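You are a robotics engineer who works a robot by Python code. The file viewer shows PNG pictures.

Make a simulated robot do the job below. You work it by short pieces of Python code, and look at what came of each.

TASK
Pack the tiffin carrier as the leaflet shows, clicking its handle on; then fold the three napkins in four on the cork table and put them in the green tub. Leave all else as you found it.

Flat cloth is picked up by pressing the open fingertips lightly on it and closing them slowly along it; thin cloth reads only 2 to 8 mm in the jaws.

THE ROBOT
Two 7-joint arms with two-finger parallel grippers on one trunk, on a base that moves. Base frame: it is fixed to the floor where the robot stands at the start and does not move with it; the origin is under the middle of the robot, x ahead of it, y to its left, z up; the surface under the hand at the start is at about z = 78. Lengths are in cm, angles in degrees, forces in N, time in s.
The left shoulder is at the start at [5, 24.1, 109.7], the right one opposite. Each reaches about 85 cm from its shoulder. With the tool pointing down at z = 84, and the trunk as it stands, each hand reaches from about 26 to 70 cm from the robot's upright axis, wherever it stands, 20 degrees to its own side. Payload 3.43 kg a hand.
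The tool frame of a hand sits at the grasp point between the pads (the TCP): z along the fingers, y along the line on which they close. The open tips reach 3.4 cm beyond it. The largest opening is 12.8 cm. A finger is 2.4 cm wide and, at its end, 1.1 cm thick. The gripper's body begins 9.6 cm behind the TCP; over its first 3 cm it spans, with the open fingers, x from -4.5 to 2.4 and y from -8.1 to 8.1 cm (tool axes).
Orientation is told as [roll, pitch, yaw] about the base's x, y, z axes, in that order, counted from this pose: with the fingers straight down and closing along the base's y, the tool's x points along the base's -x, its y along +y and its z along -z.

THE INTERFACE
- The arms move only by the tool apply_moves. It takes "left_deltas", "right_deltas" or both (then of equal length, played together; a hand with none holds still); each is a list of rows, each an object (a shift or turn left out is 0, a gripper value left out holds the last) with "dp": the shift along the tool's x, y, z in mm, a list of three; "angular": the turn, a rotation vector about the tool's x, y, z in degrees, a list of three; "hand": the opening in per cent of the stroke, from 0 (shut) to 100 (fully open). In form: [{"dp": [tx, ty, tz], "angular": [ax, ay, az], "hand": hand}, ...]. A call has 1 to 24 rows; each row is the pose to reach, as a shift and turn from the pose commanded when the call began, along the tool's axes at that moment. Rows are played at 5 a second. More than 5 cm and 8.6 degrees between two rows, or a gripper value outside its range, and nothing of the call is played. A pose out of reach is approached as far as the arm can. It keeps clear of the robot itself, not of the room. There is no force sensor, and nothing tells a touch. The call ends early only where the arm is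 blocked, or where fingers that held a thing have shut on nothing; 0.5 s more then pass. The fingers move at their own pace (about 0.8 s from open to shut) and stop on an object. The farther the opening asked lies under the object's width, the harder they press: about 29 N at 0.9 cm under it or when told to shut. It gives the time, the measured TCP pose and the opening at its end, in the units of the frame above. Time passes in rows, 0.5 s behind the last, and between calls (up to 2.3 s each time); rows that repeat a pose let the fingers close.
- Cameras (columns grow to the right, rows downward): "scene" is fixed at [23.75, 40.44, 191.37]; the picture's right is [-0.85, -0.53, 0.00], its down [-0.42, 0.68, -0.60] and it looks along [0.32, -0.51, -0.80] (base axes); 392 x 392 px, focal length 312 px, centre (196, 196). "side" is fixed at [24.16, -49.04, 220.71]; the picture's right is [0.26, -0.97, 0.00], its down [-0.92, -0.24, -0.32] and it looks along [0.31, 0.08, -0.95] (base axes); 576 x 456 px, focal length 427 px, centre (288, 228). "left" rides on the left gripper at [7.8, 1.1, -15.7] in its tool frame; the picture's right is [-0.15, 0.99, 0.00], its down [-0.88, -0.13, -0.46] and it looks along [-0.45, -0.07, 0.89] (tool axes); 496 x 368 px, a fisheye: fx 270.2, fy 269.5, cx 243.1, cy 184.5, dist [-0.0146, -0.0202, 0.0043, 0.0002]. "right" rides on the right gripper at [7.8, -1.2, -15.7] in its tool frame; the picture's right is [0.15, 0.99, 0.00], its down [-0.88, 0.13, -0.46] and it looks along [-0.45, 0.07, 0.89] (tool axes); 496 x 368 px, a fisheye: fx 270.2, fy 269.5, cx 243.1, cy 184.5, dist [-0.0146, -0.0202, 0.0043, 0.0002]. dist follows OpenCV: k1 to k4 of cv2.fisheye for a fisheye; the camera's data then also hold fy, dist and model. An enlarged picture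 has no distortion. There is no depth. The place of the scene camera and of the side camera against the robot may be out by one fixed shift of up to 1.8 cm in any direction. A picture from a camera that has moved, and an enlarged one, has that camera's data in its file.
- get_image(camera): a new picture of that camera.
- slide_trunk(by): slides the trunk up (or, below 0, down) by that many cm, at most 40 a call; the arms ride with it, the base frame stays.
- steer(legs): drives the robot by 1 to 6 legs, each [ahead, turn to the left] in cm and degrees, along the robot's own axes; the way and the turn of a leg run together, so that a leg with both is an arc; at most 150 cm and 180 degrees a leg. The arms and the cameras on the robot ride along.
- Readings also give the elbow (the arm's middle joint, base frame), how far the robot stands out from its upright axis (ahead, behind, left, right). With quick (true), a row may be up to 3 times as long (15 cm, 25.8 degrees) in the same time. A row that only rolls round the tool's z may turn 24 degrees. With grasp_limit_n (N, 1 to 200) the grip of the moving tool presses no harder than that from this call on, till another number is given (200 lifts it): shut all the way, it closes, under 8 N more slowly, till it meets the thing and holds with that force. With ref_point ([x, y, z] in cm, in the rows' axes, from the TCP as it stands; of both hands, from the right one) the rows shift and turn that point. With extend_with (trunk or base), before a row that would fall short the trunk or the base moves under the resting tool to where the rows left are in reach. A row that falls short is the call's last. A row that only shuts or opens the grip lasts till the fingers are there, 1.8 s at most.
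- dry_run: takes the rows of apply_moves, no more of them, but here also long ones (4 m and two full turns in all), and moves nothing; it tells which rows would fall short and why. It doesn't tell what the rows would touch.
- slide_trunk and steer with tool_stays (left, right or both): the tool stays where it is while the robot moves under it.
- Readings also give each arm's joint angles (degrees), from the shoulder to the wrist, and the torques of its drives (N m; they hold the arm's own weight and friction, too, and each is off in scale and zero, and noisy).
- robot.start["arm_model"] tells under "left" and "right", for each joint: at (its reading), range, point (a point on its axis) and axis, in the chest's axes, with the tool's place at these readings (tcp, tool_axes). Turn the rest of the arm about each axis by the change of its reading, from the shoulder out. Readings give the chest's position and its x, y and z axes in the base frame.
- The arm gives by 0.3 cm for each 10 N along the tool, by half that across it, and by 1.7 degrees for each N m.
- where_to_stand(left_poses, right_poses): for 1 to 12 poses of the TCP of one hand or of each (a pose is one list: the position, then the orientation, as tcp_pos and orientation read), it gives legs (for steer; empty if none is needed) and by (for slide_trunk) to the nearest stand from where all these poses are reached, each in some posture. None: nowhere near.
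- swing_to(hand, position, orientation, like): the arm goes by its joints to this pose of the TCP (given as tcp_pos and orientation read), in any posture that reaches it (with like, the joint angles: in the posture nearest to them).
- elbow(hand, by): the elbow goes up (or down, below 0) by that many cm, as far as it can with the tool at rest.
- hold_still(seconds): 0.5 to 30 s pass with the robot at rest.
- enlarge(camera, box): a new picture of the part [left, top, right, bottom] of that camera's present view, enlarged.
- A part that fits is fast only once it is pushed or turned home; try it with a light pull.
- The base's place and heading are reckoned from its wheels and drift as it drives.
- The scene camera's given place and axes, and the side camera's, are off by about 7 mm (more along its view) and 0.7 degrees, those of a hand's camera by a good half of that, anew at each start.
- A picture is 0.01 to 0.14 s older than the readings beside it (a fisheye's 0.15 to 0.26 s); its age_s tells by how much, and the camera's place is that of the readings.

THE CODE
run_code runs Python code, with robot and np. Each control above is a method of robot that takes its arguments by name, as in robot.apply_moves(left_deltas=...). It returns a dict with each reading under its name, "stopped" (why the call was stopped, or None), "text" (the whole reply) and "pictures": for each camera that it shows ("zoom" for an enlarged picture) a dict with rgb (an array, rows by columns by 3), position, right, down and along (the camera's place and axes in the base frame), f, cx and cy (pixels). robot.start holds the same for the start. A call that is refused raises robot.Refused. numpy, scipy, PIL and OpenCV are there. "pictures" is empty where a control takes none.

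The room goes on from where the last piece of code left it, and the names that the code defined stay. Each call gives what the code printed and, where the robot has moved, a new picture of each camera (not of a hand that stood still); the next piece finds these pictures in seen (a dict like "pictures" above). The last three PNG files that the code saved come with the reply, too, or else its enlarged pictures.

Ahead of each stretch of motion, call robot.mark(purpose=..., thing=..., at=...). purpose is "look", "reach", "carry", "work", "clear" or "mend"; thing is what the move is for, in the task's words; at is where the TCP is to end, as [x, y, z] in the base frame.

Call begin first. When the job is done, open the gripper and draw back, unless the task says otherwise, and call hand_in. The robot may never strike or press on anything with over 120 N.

Request:
begin()

```text
The code runs in /workdir/runs/start0.
clock: 0.0
left_tcp_pos: [41.67, 21.05, 104.42]
left_orientation: [0.0, 0.0, -0.2]
left_width: 12.81
left_joint angles: [125.5, 45.5, -101.7, 103.0, 117.1, -98.2, 56.8]
left_joint torques: [11.1, -1.86, 6.39, -3.11, -0.03, -0.06, 0.04]
left_elbow: [24.1, 44.8, 122.8]
right_tcp_pos: [56.62, -20.35, 95.9]
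right_orientation: [0.0, 0.0, 0.0]
right_width: 12.81
right_joint angles: [94.8, 29.1, -79.3, 68.6, -90.8, 103.6, -140.2]
right_joint torques: [15.89, -0.8, 5.81, 0.39, -0.15, 0.04, -0.01]
right_elbow: [32.9, -37.5, 112.5]
trunk travel left (down, up): [-26.9, 13.2]
robot x, y, heading: [-0.08, 0.08, 0.3]
stands out: [61.0, 28.0, 52.0, 44.0]
chest position: [0.0, -0.0, 109.74]
chest axes: [[1.0, 0.0, 0.0], [0.0, 1.0, 0.0], [0.0, 0.0, 1.0]]
at 0 s; pictures: scene, right, left, side
```

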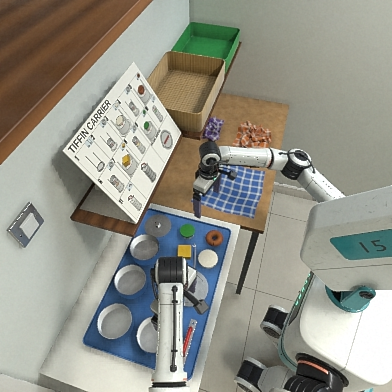

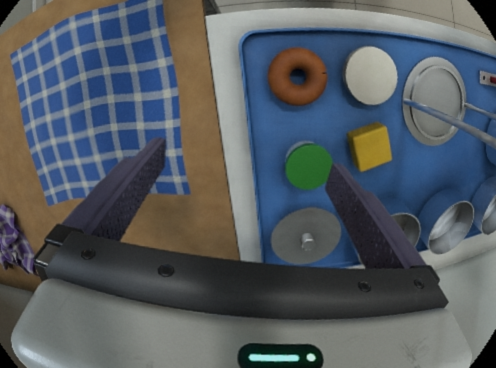

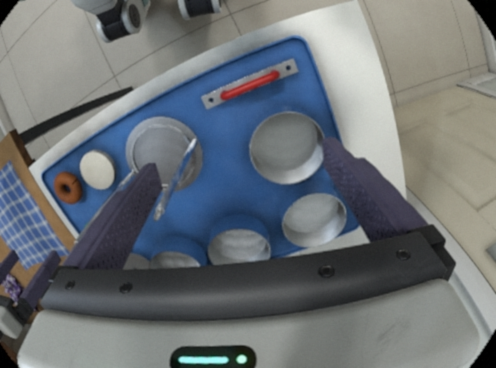

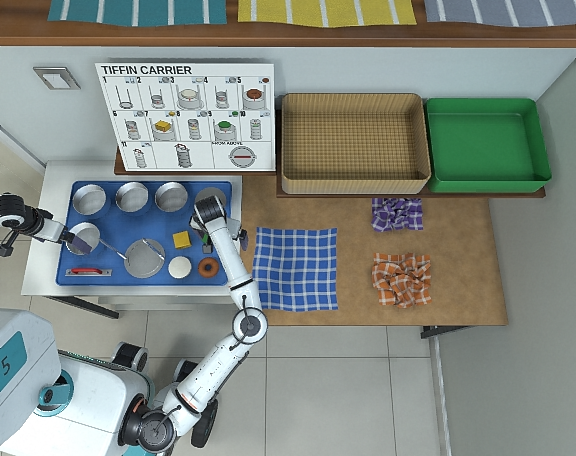

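```python
from PIL import Image
import json
def save(p,name,scale=1):
    im=Image.fromarray(p['rgb'])
    if scale!=1: im=im.resize((int(im.width*scale),int(im.height*scale)),Image.LANCZOS)
    im.save(name)
r=robot.enlarge(camera='side',box=[92,58,282,178])
print(r['text']); z=r['pictures']['zoom']; print(z['rgb'].shape, {k:v for k,v in z.items() if k!='rgb'})
save(z,'a.png')
r=robot.enlarge(camera='side',box=[50,170,250,300]); save(r['pictures']['zoom'],'b.png')
r=robot.enlarge(camera='scene',box=[55,55,195,230]); save(r['pictures']['zoom'],'c.png')
print({k:v for k,v in robot.start.items() if k not in('pictures','text')})
```

```text
3.03 times; it has an f, cx and cy of its own
(456, 576, 3) {'position': array([ 24.16, -49.04, 220.71]), 'right': array([ 0.2567, -0.9665,  0.    ]), 'down': array([-0.9151, -0.243 , -0.3217]), 'along': array([ 0.3109,  0.0826, -0.9468]), 'f': 1295.0, 'cx': 594.2, 'cy': 561.5, 'age_s': 0.108}
{'stopped': None, 'clock': 0.0, 'left_tcp_pos': [41.67, 21.05, 104.42], 'left_orientation': [0.0, 0.0, -0.2], 'left_width': 12.81, 'left_joint angles': [125.5, 45.5, -101.7, 103.0, 117.1, -98.2, 56.8], 'left_joint torques': [11.1, -1.86, 6.39, -3.11, -0.03, -0.06, 0.04], 'left_elbow': [24.1, 44.8, 122.8], 'right_tcp_pos': [56.62, -20.35, 95.9], 'right_orientation': [0.0, 0.0, 0.0], 'right_width': 12.81, 'right_joint angles': [94.8, 29.1, -79.3, 68.6, -90.8, 103.6, -140.2], 'right_joint torques': [15.89, -0.8, 5.81, 0.39, -0.15, 0.04, -0.01], 'right_elbow': [32.9, -37.5, 112.5], 'trunk travel left (down, up)': [-26.9, 13.2], 'robot x, y, heading': [-0.08, 0.08, 0.3], 'stands out': [61.0, 28.0, 52.0, 44.0], 'chest position': [0.0, -0.0, 109.74], 'chest axes': [[1.0, 0.0, 0.0], [0.0, 1.0, 0.0], [0.0, 0.0, 1.0]], 'arm_model': {'left': {'at': [125.48,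 45.48, -101.67, 103.05, 117.08, -98.24, 56.8], 'range': [[-66.0, 170.0], [-23.0, 147.0], [-147.0, 147.0], [2.0, 144.0], [-164.0, 164.0], [-115.0, 115.0], [-172.0, 172.0]], 'point': [[5.0, 17.68, 0.0], [5.0, 24.12, 0.0], [10.31, 30.75, 3.79], [24.07, 44.84, 13.1], [30.67, 37.96, 15.37], [41.67, 21.02, 18.28], [41.67, 21.03, 12.78]], 'axis': [[0.0, -1.0, 0.0], [-0.5805, 0.0, 0.8143], [-0.571, -0.713, -0.407], [0.451, 0.1418, -0.8812], [-0.5393, 0.8299, -0.1425], [-0.8385, -0.5449, -0.0003], [0.0002, -0.0008, 1.0]], 'slides': [False, False, False, False, False, False, False], 'tcp': [41.67, 21.04, -5.32], 'tool_axes': [[-1.0, 0.0031, 0.0002], [0.0031, 1.0, 0.0008], [-0.0002, 0.0008, -1.0]]}, 'right': {'at': [94.79, 29.13, -79.32, 68.61, -90.82, 103.58, -140.19], 'range': [[-66.0, 170.0], [-23.0, 147.0], [-147.0, 147.0], [2.0, 144.0], [-164.0, 164.0], [-115.0, 115.0], [-172.0, 172.0]], 'point': [[5.0, -17.67, 0.0], [5.0, -24.11, 0.0], [13.1, -28.64, 0.68], [32.91, -37.49, 2.71], [41.36, -33.05, 4.94], [56.6, -20.37, 9.75], [56.6, -20.36, 4.25]], 'axis': [[0.0, -1.0, 0.0], [0.0835, 0.0, -0.9965], [0.8705, -0.4868, 0.0729], [-0.1719, -0.1619, 0.9717], [0.7469, 0.6217, 0.2357], [-0.6398, 0.7686, 0.0002], [0.0006, 0.0007, -1.0]], 'slides': [False, False, False, False, False, False, False], 'tcp': [56.62, -20.35, -13.85], 'tool_axes': [[-1.0, 0.0007, -0.0006], [0.0007, 1.0, 0.0007], [0.0006, 0.0007, -1.0]]}}}
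at 0 s; pictures: a.png, b.png, c.png
```

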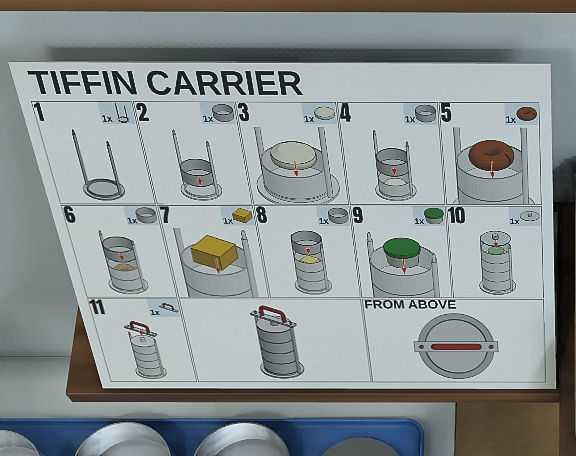

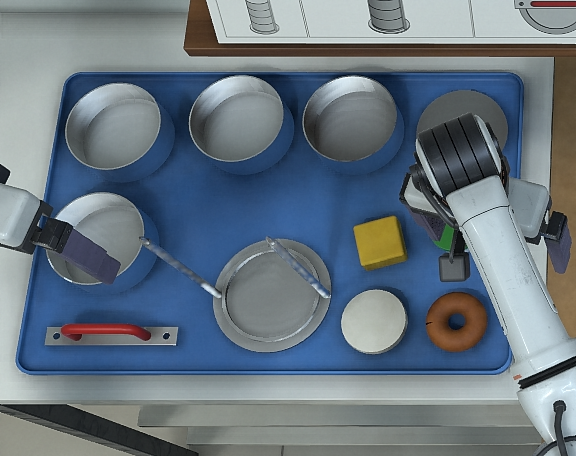

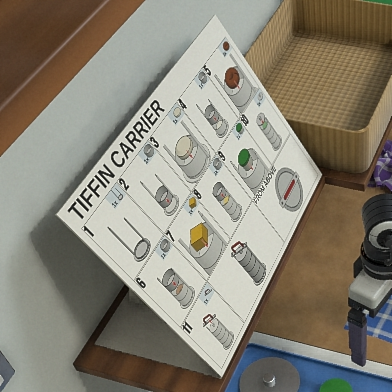

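```python
def zoom(cam,box,name=None,scale=1):
    r=robot.enlarge(camera=cam,box=box); z=r['pictures']['zoom']
    if name: save(z,name,scale)
    return z
zoom('side',[98,85,193,160],'a.png',1.8)
zoom('side',[185,85,280,160],'b.png',1.8)
zoom('side',[115,125,210,200],'c.png',1.8)
```

```text
at 0 s; pictures: a.png, b.png, c.png
```

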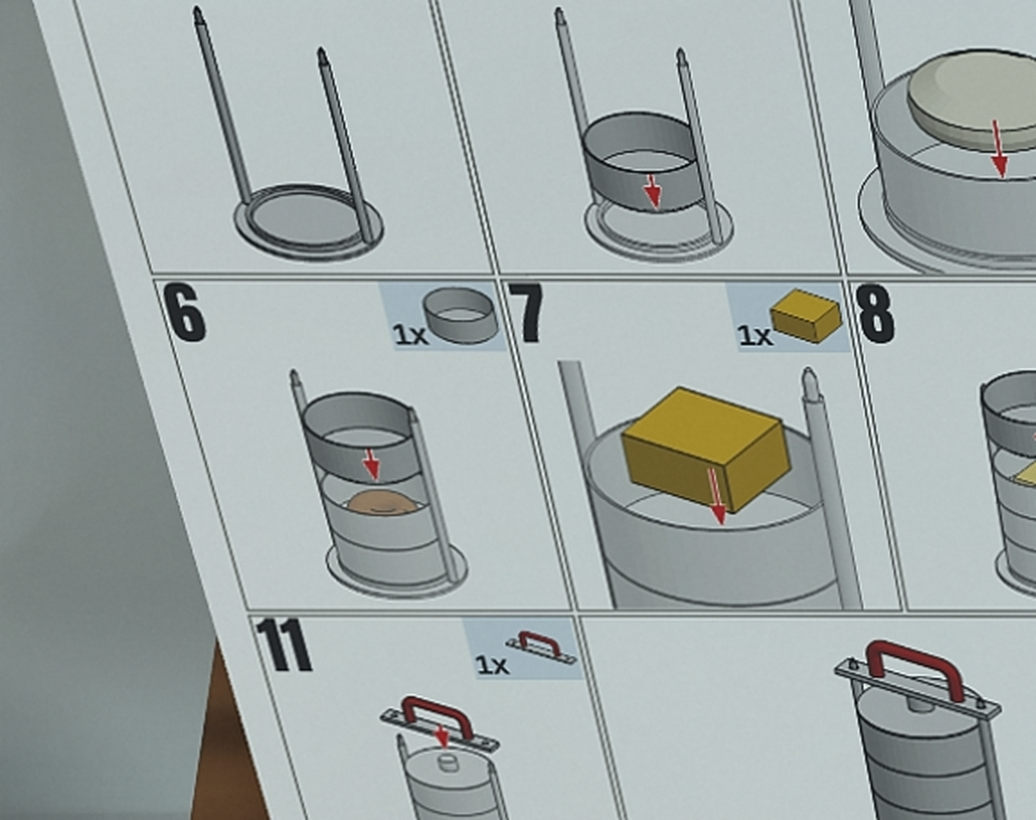

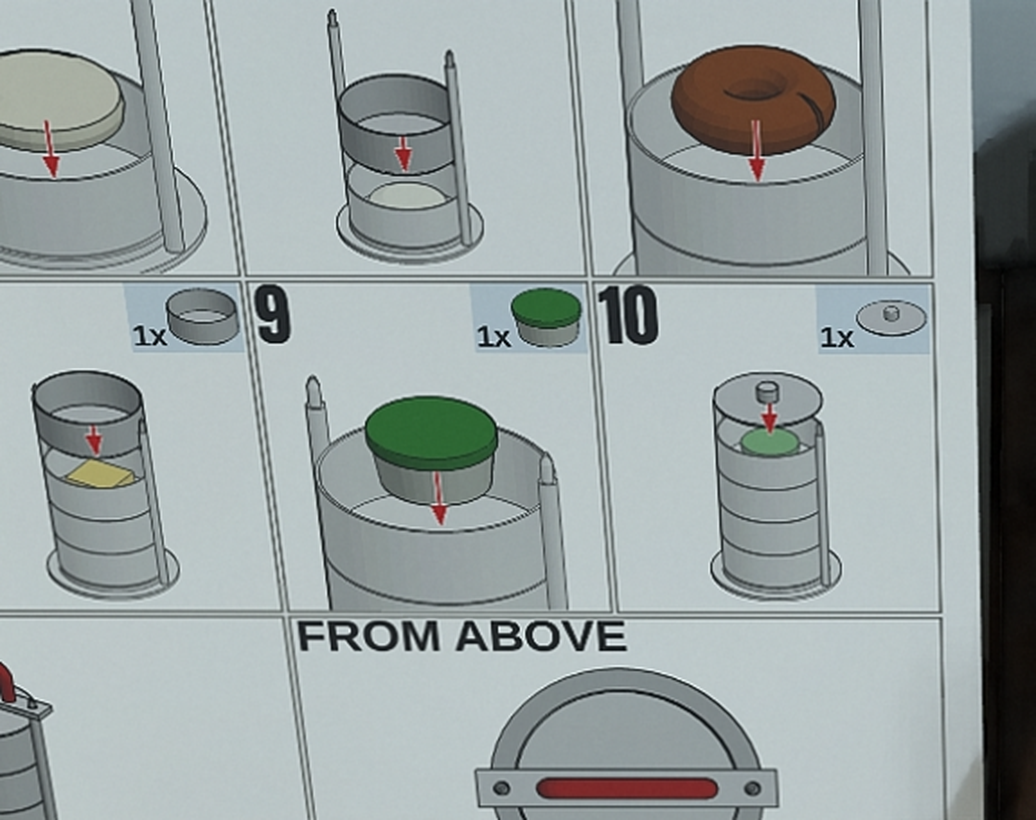

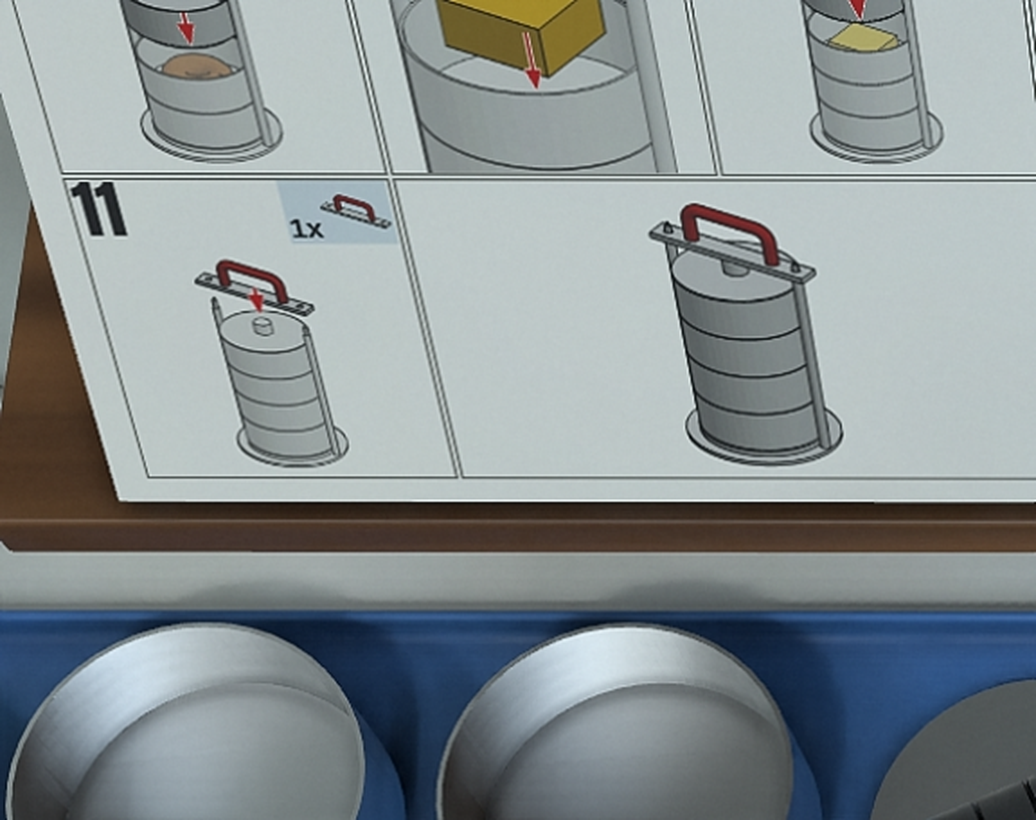

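```python
Z={}
Z['s1']=zoom('side',[95,215,190,290],'a.png',2)
Z['c1']=zoom('scene',[135,205,245,315],'b.png',2.5)
Z['c2']=zoom('scene',[85,255,215,385],'c.png',2.5)
for k,z in Z.items(): print(k,z['rgb'].shape,z['f'],z['cx'],z['cy'])
print(robot.start['pictures'].keys())
for k,p in robot.start['pictures'].items(): print(k,{a:b for a,b in p.items() if a!='rgb'})
```

```text
s1 (456, 576, 3) 2589.9 1170.2 79.5
c1 (392, 392, 3) 1111.4 217.4 -32.1
c2 (392, 392, 3) 940.4 334.7 -177.9
dict_keys(['scene', 'right', 'left', 'side'])
scene {'position': array([ 23.75,  40.44, 191.37]), 'right': array([-0.8497, -0.5272,  0.    ]), 'down': array([-0.4227,  0.6812, -0.5978]), 'along': array([ 0.3152, -0.5079, -0.8017]), 'f': 311.9, 'cx': 196.0, 'cy': 196.0, 'age_s': 0.065}
right {'position': array([ 48.85, -21.45, 111.51]), 'right': array([-1.449e-01,  9.894e-01,  7.000e-04]), 'down': array([0.8808, 0.1285, 0.4557]), 'along': array([ 0.4508,  0.0667, -0.8902]), 'f': 270.2, 'cx': 243.1, 'cy': 184.5, 'fy': 269.5, 'dist': array([-0.0146, -0.0202,  0.0043,  0.0002]), 'model': 'fisheye', 'age_s': 0.196}
left {'position': array([ 33.95,  22.21, 120.23]), 'right': array([1.502e-01, 9.887e-01, 8.000e-04]), 'down': array([ 0.8806, -0.1342,  0.4544]), 'along': array([ 0.4494, -0.0676, -0.8908]), 'f': 270.2, 'cx': 243.1, 'cy': 184.5, 'fy': 269.5, 'dist': array([-0.0146, -0.0202,  0.0043,  0.0002]), 'model': 'fisheye', 'age_s': 0.245}
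side {'position': array([ 24.16, -49.04, 220.71]), 'right': array([ 0.2567, -0.9665,  0.    ]), 'down': array([-0.9151, -0.243 , -0.3217]), 'along': array([ 0.3109,  0.0826, -0.9468]), 'f': 427.2, 'cx': 288.0, 'cy': 228.0, 'age_s': 0.108}
at 0 s; pictures: a.png, b.png, c.png
```

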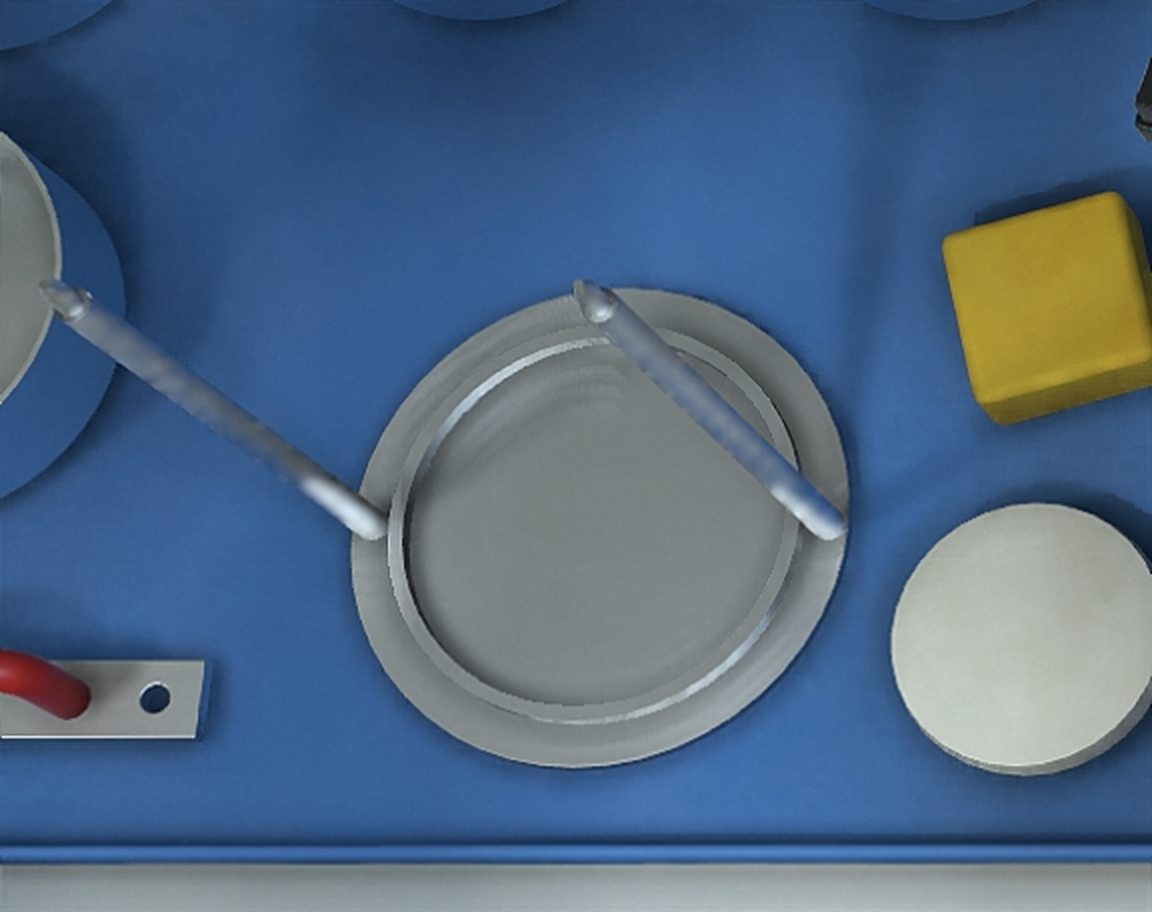

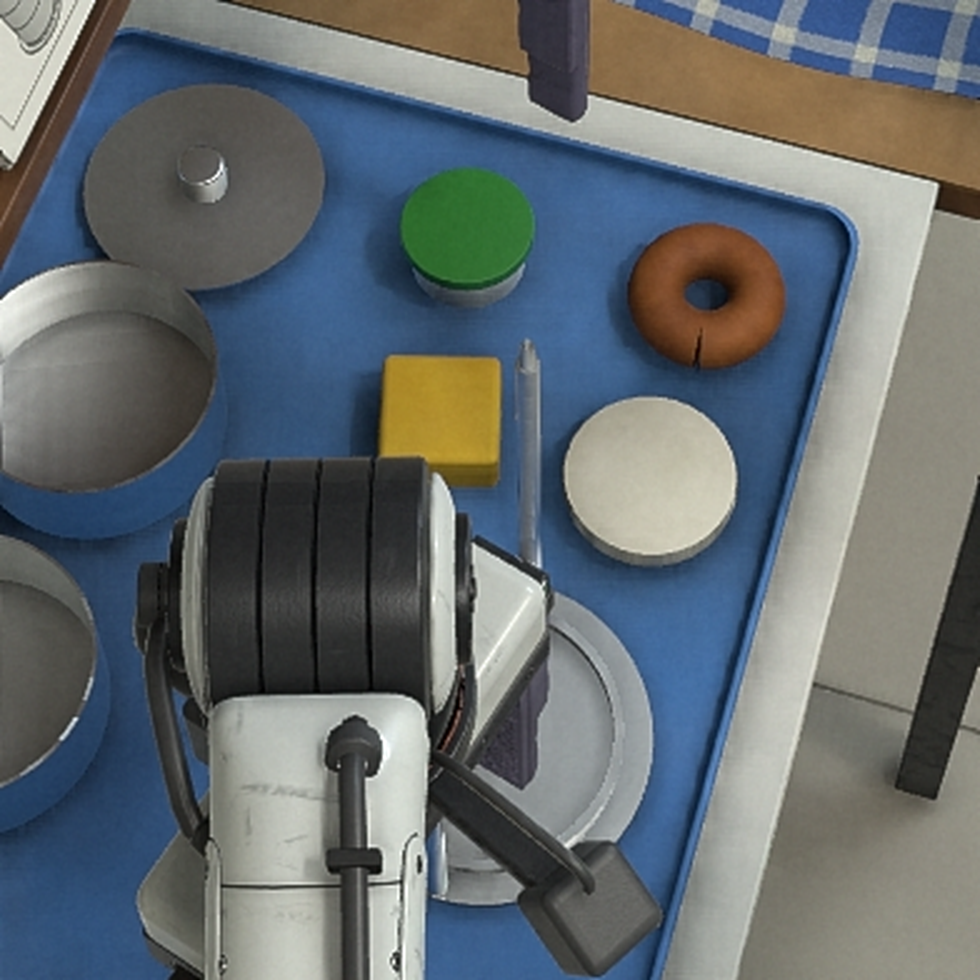

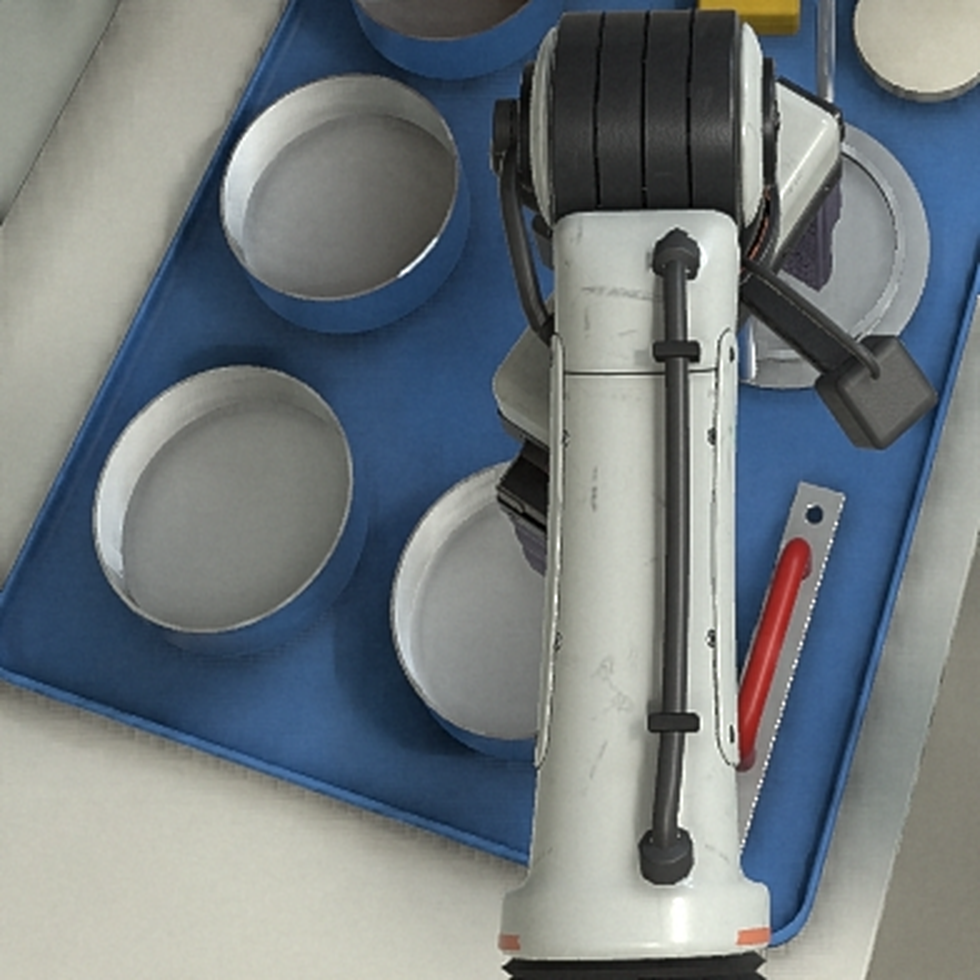

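```python
Z['l1']=zoom('left',[100,90,240,230],'a.png',2)
Z['l2']=zoom('left',[190,40,360,200],'b.png',2)
Z['r1']=zoom('right',[255,20,496,200],'c.png',2)
for k in ['l1','l2','r1']: print(k,{a:b for a,b in Z[k].items() if a!='rgb'},Z[k]['rgb'].shape)
```

```text
l1 {'position': array([ 33.95,  22.21, 120.23]), 'right': array([1.502e-01, 9.887e-01, 8.000e-04]), 'down': array([ 0.8806, -0.1342,  0.4544]), 'along': array([ 0.4494, -0.0676, -0.8908]), 'f': 811.9, 'cx': 504.9, 'cy': 337.7, 'age_s': 0.245} (496, 496, 3)
l2 {'position': array([ 33.95,  22.21, 120.23]), 'right': array([1.502e-01, 9.887e-01, 8.000e-04]), 'down': array([ 0.8806, -0.1342,  0.4544]), 'along': array([ 0.4494, -0.0676, -0.8908]), 'f': 663.0, 'cx': 147.5, 'cy': 443.3, 'age_s': 0.245} (496, 496, 3)
r1 {'position': array([ 48.85, -21.45, 111.51]), 'right': array([-1.449e-01,  9.894e-01,  7.000e-04]), 'down': array([0.8808, 0.1285, 0.4557]), 'along': array([ 0.4508,  0.0667, -0.8902]), 'f': 222.1, 'cx': 19.5, 'cy': 476.1, 'age_s': 0.196} (496, 496, 3)
at 0 s; pictures: a.png, b.png, c.png
```

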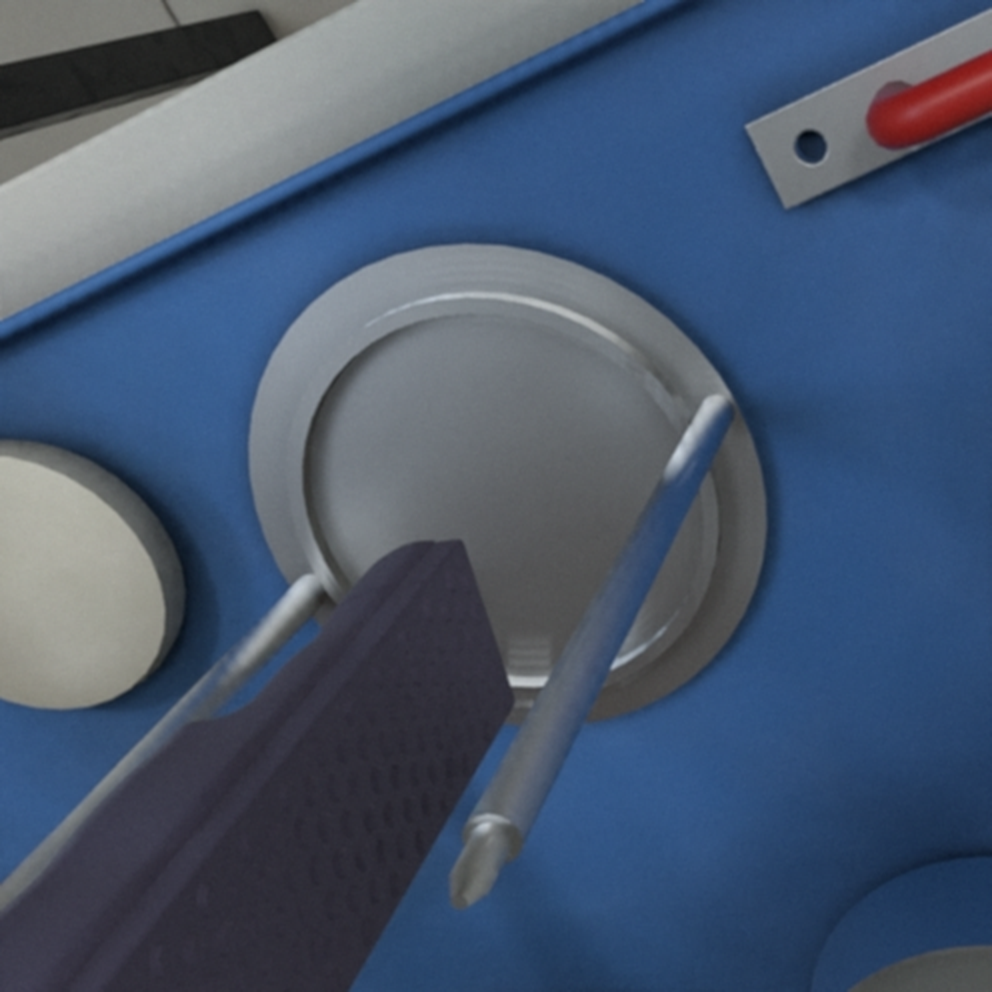

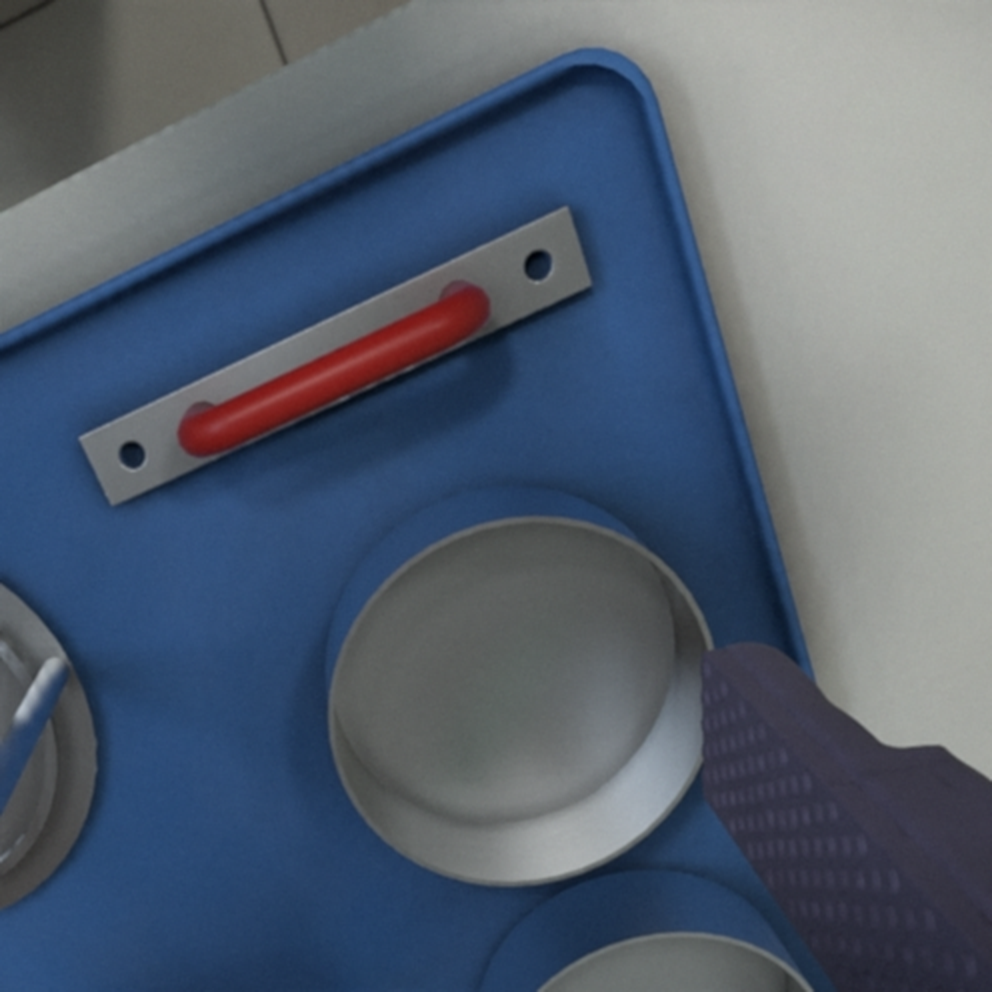

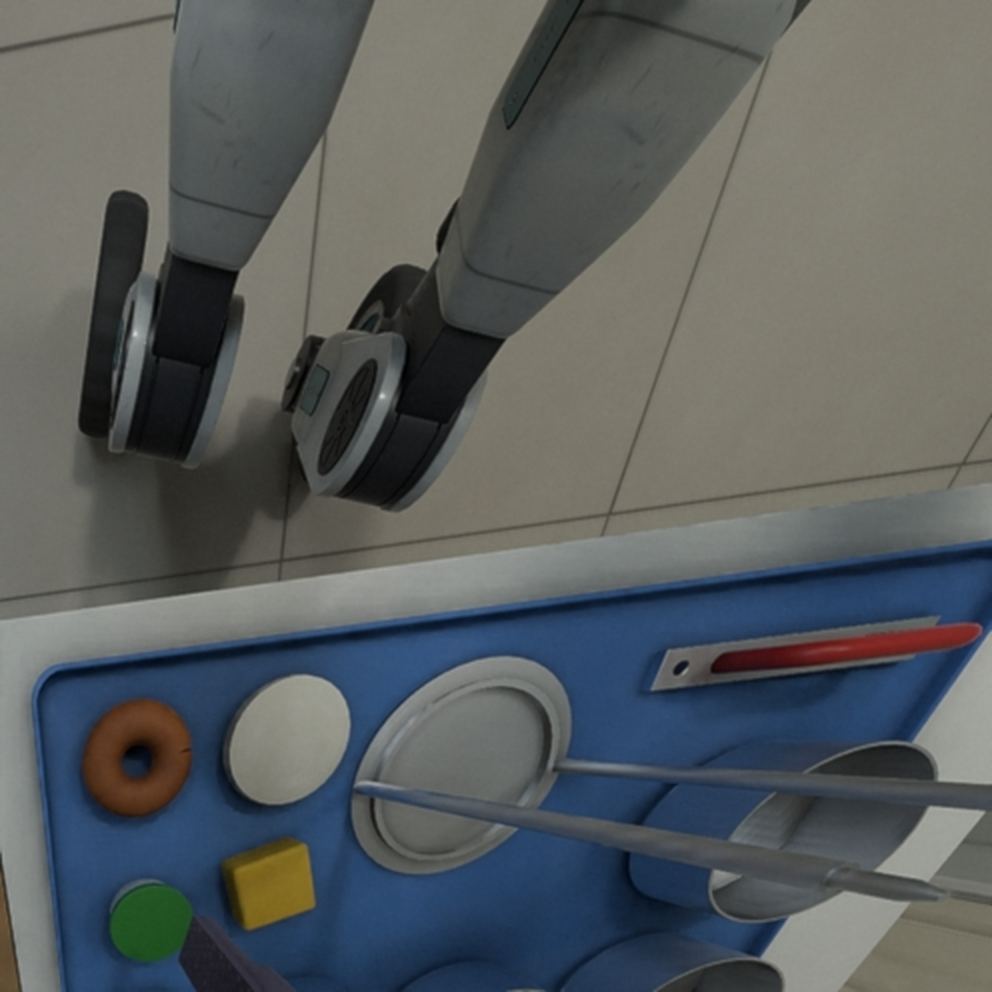

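```python
import cv2
from scipy.spatial.transform import Rotation as Rot
from scipy.optimize import least_squares
np.set_printoptions(precision=2,suppress=True,linewidth=160)
def camR(p):
    M=np.array([p['right'],p['down'],p['along']]).T
    U,S,Vt=np.linalg.svd(M); return U@Vt
def raycam(p,u,v):
    if p.get('model')=='fisheye':
        x=(u-p['cx'])/p['f']; y=(v-p['cy'])/p['fy']; td=np.hypot(x,y); k=p['dist']; t=td
        for _ in range(12):
            t=td/(1+k[0]*t**2+k[1]*t**4+k[2]*t**6+k[3]*t**8)
        s=np.sin(t)/max(td,1e-9); return np.array([x*s,y*s,np.cos(t)])
    d=np.array([(u-p['cx'])/p['f'],(v-p['cy'])/p['f'],1.]); return d/np.linalg.norm(d)
def ray(p,u,v): return np.array(p['position'],float), camR(p)@raycam(p,u,v)
def proj(p,X):
    X=np.atleast_2d(X); c=(X-p['position'])@camR(p)
    if p.get('model')=='fisheye':
        r=np.hypot(c[:,0],c[:,1]); t=np.arctan2(r,c[:,2]); k=p['dist']
        td=t*(1+k[0]*t**2+k[1]*t**4+k[2]*t**6+k[3]*t**8); s=td/np.maximum(r,1e-9)
        return np.c_[p['cx']+p['f']*c[:,0]*s,p['cy']+p['fy']*c[:,1]*s]
    return np.c_[p['cx']+p['f']*c[:,0]/c[:,2],p['cy']+p['f']*c[:,1]/c[:,2]]
def atz(p,u,v,z):
    o,d=ray(p,u,v); return o+d*(z-o[2])/d[2]
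def tri(obs):
    A=np.zeros((3,3));b=np.zeros(3);rs=[ray(*o) for o in obs]
    for o,d in rs:
        P=np.eye(3)-np.outer(d,d);A+=P;b+=P@o
    X=np.linalg.solve(A,b)
    return X,np.array([np.linalg.norm(np.cross(X-o,d)) for o,d in rs])
def O(k,u,v,s=2): return (Z[k],u/s,v/s)
pts={
'tipL':[O('s1',43,284),O('l1',459,903)],
'tipR':[O('s1',577,283),O('r1',948,895),O('c1',528,340,2.5)],
'shL':[O('s1',75,303),O('l1',492,838)],
'shR':[O('s1',599,304),O('r1',838,878),O('c1',528,372,2.5)],
'holeR':[O('s1',154,698),O('l1',811,147),O('l2',132,455),O('r1',681,667),O('c2',814,513,2.5)],
'idli':[O('s1',1027,634),O('r1',290,739),O('c1',650,476,2.5)],
'yel':[O('s1',1050,296),O('r1',272,895),O('c1',441,411,2.5)],
'green':[O('r1',151,922),O('c1',468,228,2.5)],
'vada':[O('r1',137,758),O('c1',707,294,2.5)],
}
for k,o in pts.items(): print(k,*tri(o))
```

```text
tipL [ 45.47  13.29 102.59] [0.37 0.37]
tipR [ 49.27   0.69 101.97] [0.7  0.52 0.49]
shL [ 45.52  13.24 100.94] [0.37 0.37]
shR [ 49.26   0.87 100.16] [0.58 0.42 0.38]
holeR [39.7  16.74 80.18] [0.85 0.22 0.24 0.64 0.29]
idli [47.29 -6.01 81.84] [0.4  0.33 0.11]
yel [56.55 -3.63 82.44] [0.47 0.47 0.2 ]
green [ 60.07 -11.84  82.75] [0.14 0.14]
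vada [ 49.72 -15.19  81.61] [0.06 0.06]
at 0 s; pictures: none, as the robot has not moved
```

```python
Z['g1']=zoom('scene',[175,135,255,225],'a.png',2.5)
Z['g2']=zoom('side',[0,180,100,270],'b.png',2)
Z['g3']=zoom('side',[175,185,270,265],'c.png',2)
```

```text
at 0 s; pictures: a.png, b.png, c.png
```

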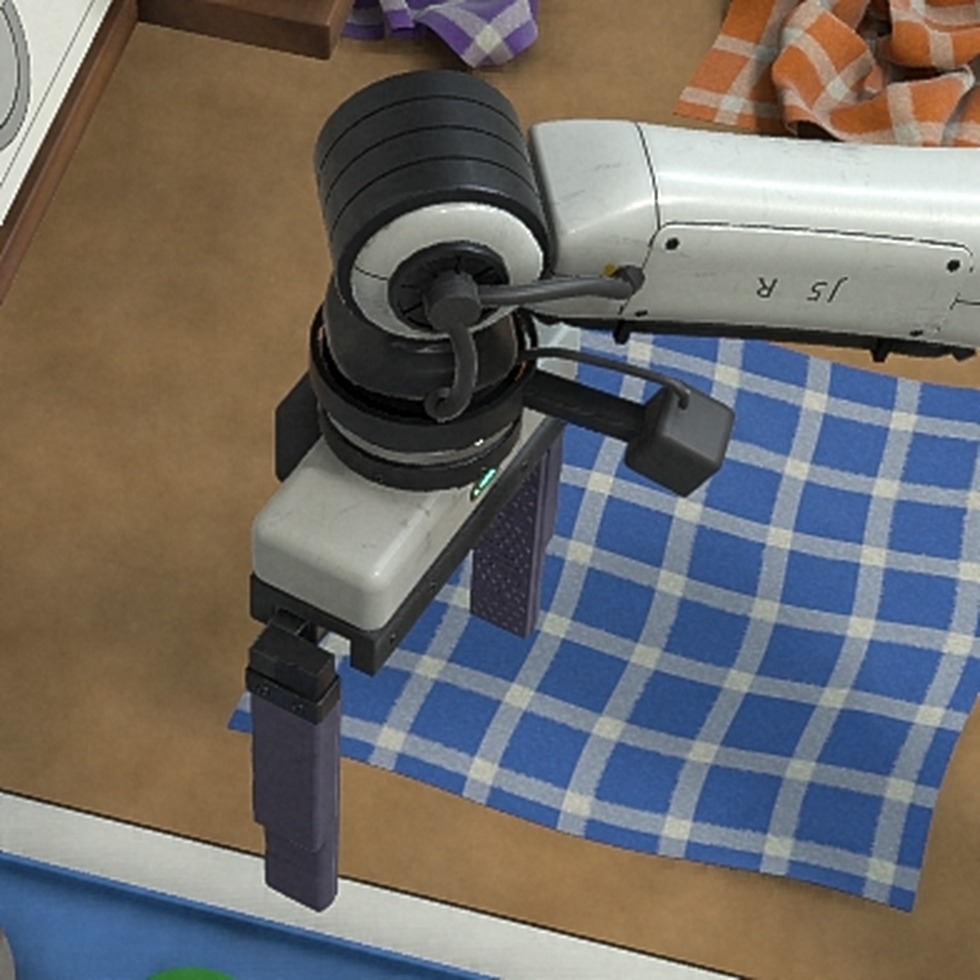

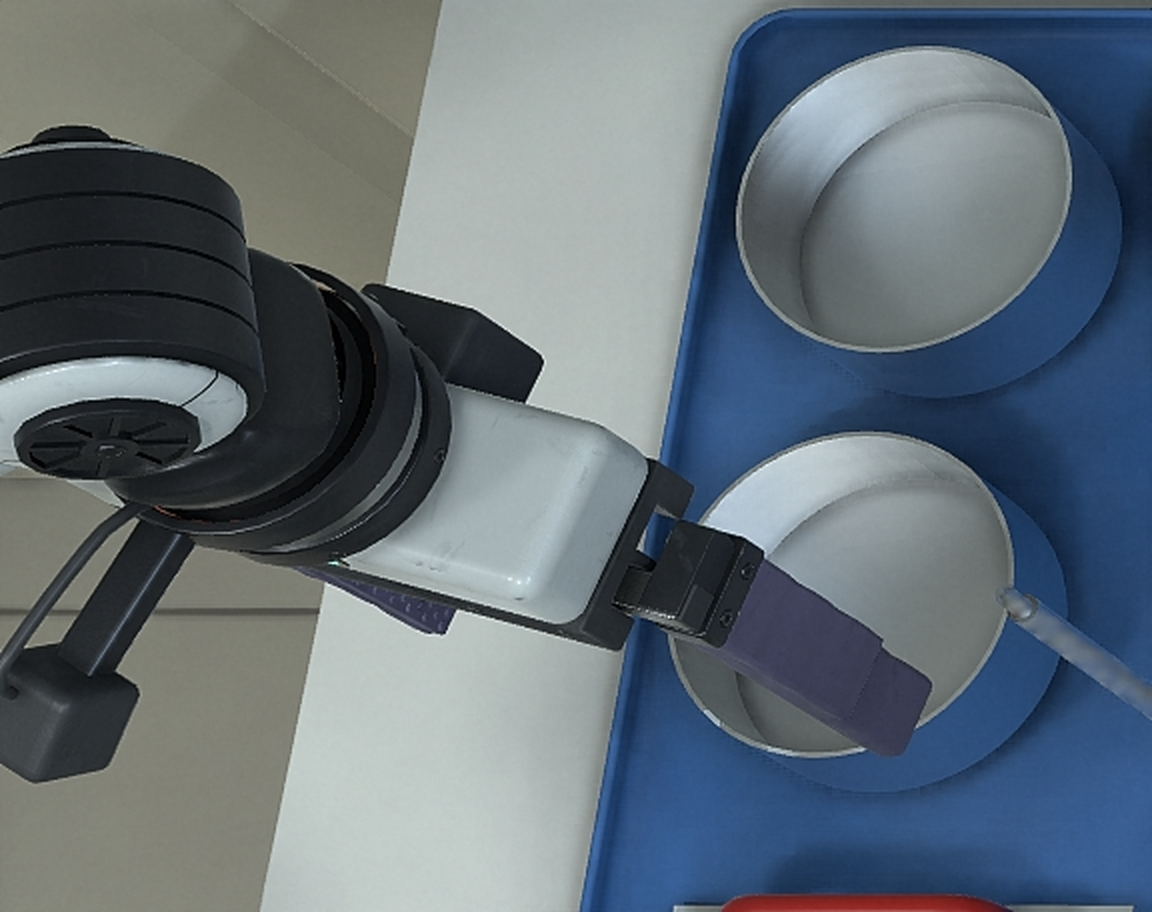

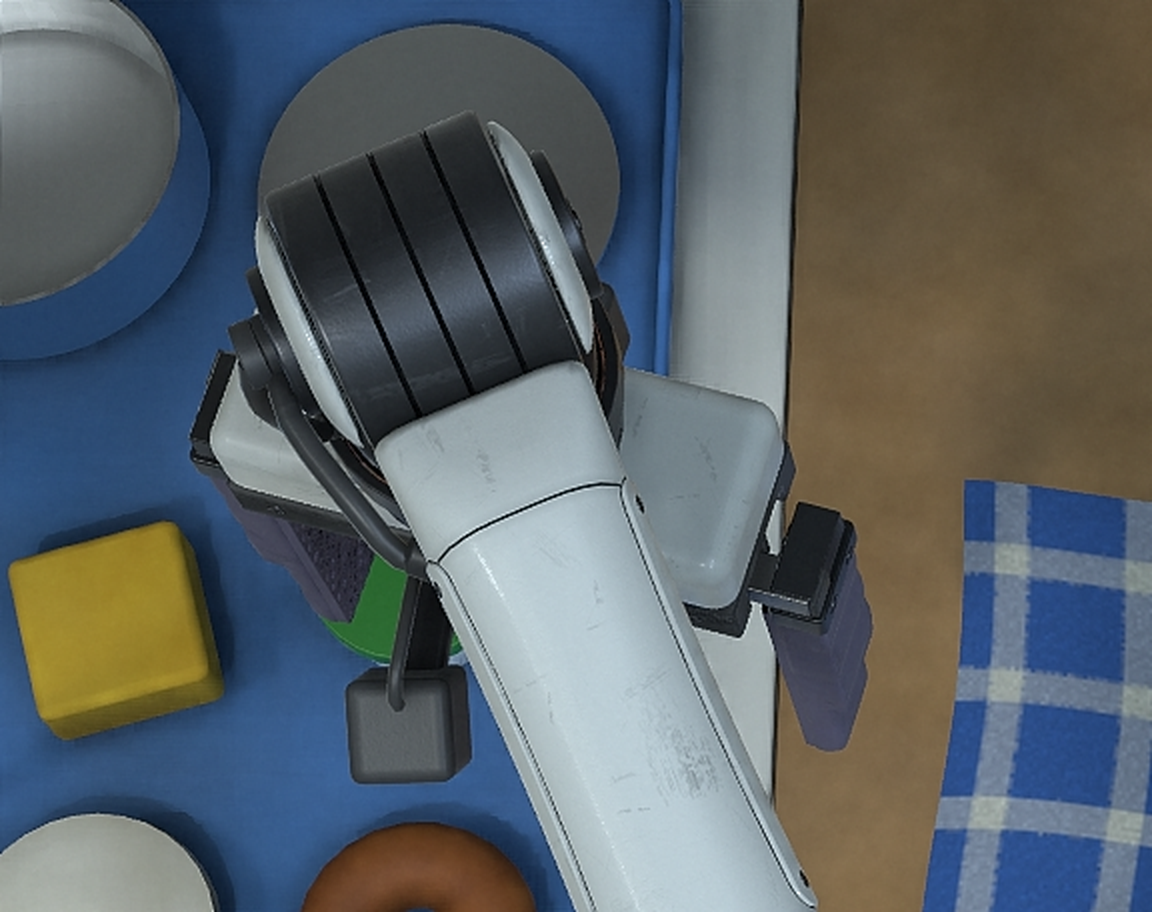

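```python
import time
R0=np.array([[-1,0,0],[0,1,0],[0,0,-1.]])
def ori2R(o): return Rot.from_euler('xyz',o,degrees=True).as_matrix()@R0
def R2ori(R): return Rot.from_matrix(R@R0.T).as_euler('xyz',degrees=True)
def draw(p,polys,name,scale=2,col=(255,0,0)):
    im=cv2.resize(p['rgb'],None,fx=scale,fy=scale,interpolation=cv2.INTER_CUBIC).copy()
    for P in polys:
        P=np.atleast_2d(P)
        uv=proj(p,P)*scale
        if len(P)==1: cv2.circle(im,tuple(np.round(uv[0]).astype(int)),3,col,1)
        else: cv2.polylines(im,[np.round(uv*8).astype(np.int32)],False,col,1,cv2.LINE_AA,3)
    Image.fromarray(im).save(name)
def circ(c,r,n=72):
    t=np.linspace(0,2*np.pi,n+1); return np.c_[c[0]+r*np.cos(t),c[1]+r*np.sin(t),np.full(n+1,c[2])]
def rect(x0,x1,y0,y1,z): return np.array([[x0,y0,z],[x1,y0,z],[x1,y1,z],[x0,y1,z],[x0,y0,z]],float)
def gmodel(pos,ori,hand,w=12.8):
    R=ori2R(ori); s=1.1 if hand=='left' else -1.2
    L=[rect(-1.2,1.2,w/2,w/2+1.1,3.4),rect(-1.2,1.2,-w/2,-w/2-1.1,3.4),rect(-2.4,2.4,-6.5,6.5,-9.6),rect(-2.4,2.4,-6.5,6.5,-14),circ([0,0,-16],3.7),np.array([[7.8,s,-15.7]]),rect(-4.5,-2.4,-1.5,1.5,-11)]
    return [np.array(pos)+P@R.T for P in L]
S=robot.start
draw(Z['g1'],gmodel(S['right_tcp_pos'],S['right_orientation'],'right'),'a.png',2.5)
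draw(Z['g2'],gmodel(S['left_tcp_pos'],S['left_orientation'],'left'),'b.png',2)
Z['n0']=zoom('side',[235,85,560,335],'c.png',2)
```

```text
at 0 s; pictures: a.png, b.png, c.png
```

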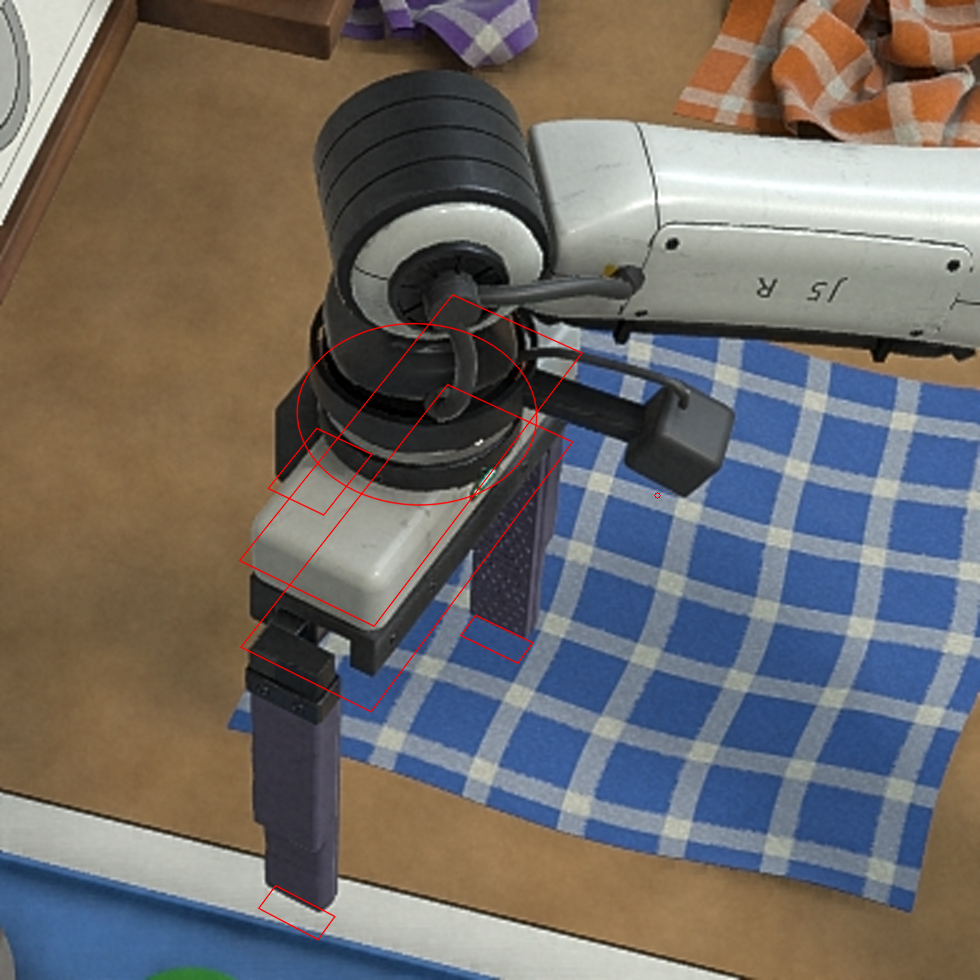

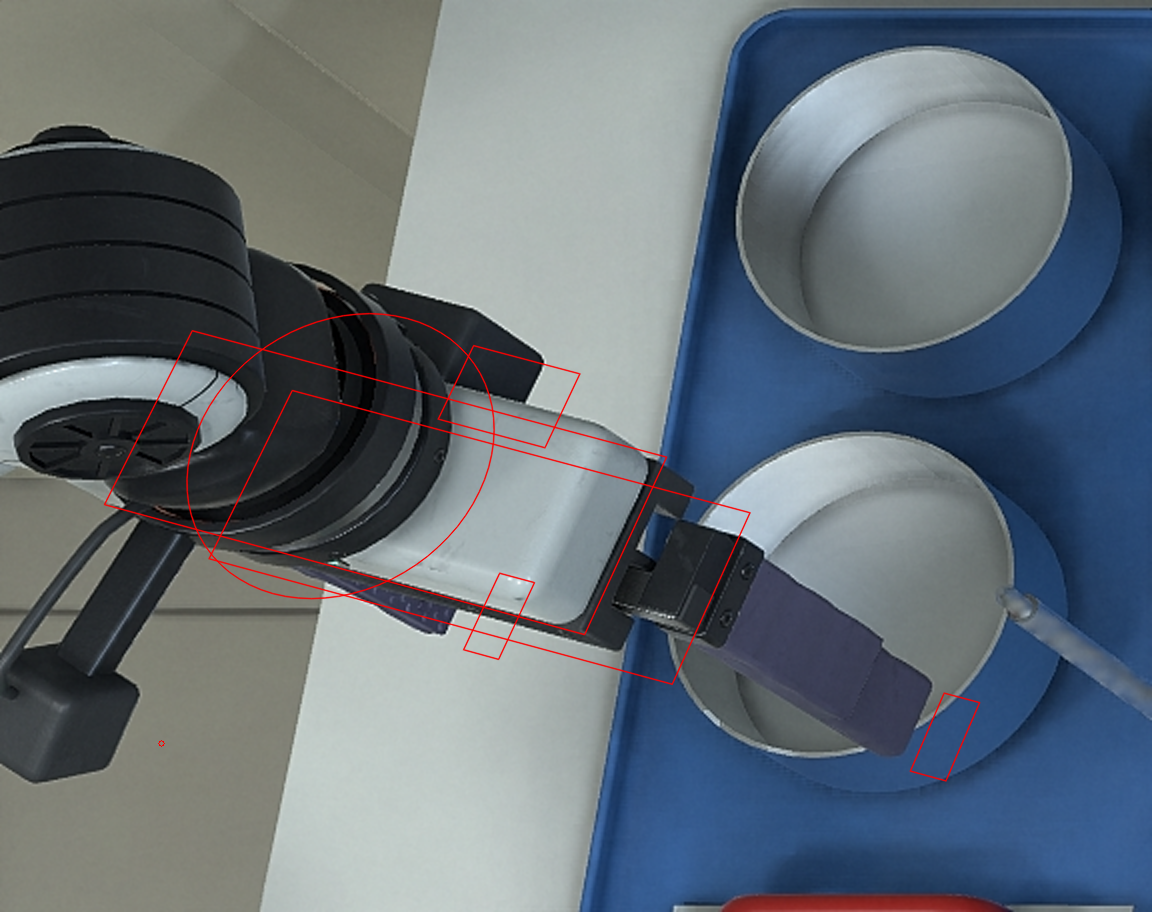

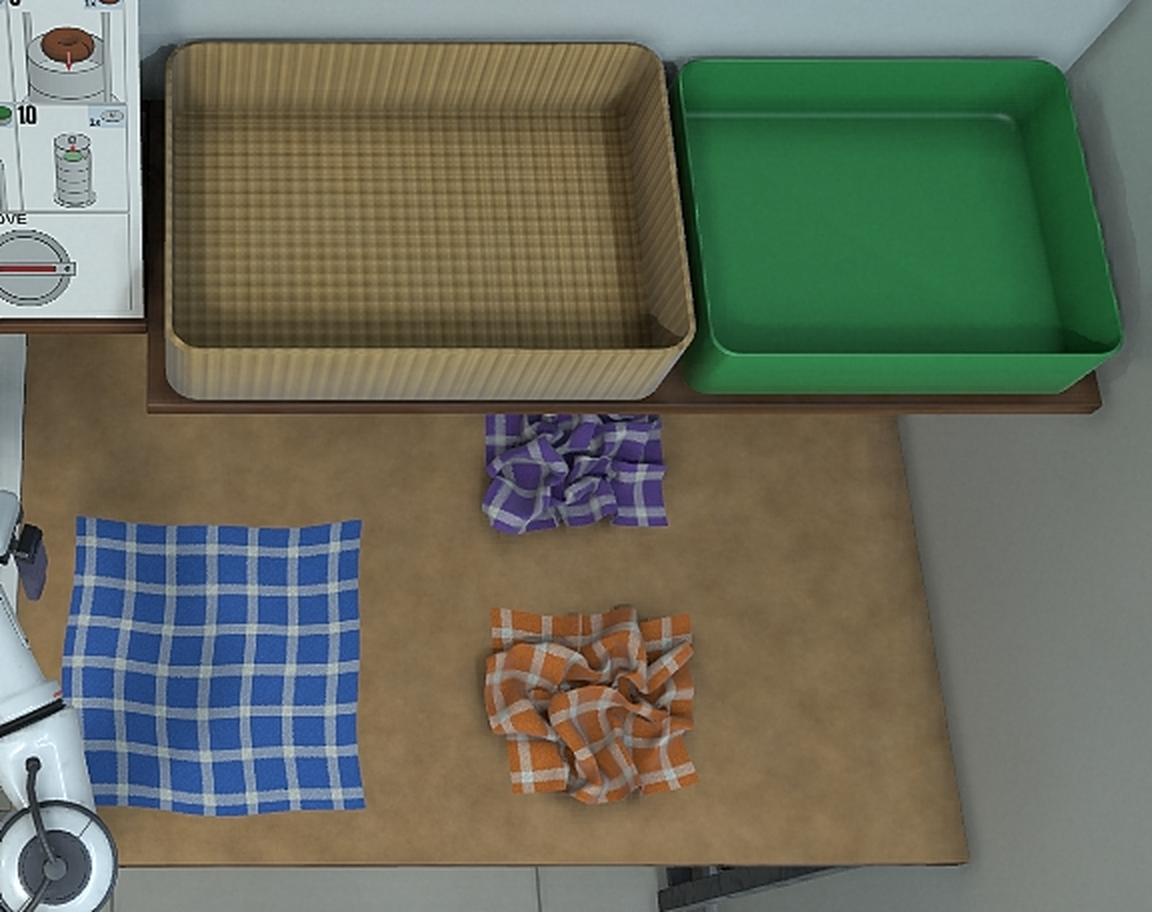

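```python
Z['lf']=zoom('left',[130,60,370,260],None)
Z['rf']=zoom('right',[130,60,370,260],None)
draw(Z['lf'],gmodel(S['left_tcp_pos'],S['left_orientation'],'left')[:2],'a.png',2.5)
draw(Z['rf'],gmodel(S['right_tcp_pos'],S['right_orientation'],'right')[:2],'b.png',2.5)
Z['r2']=zoom('right',[255,35,405,185],'c.png',2)
```

```text
at 0 s; pictures: a.png, b.png, c.png
```

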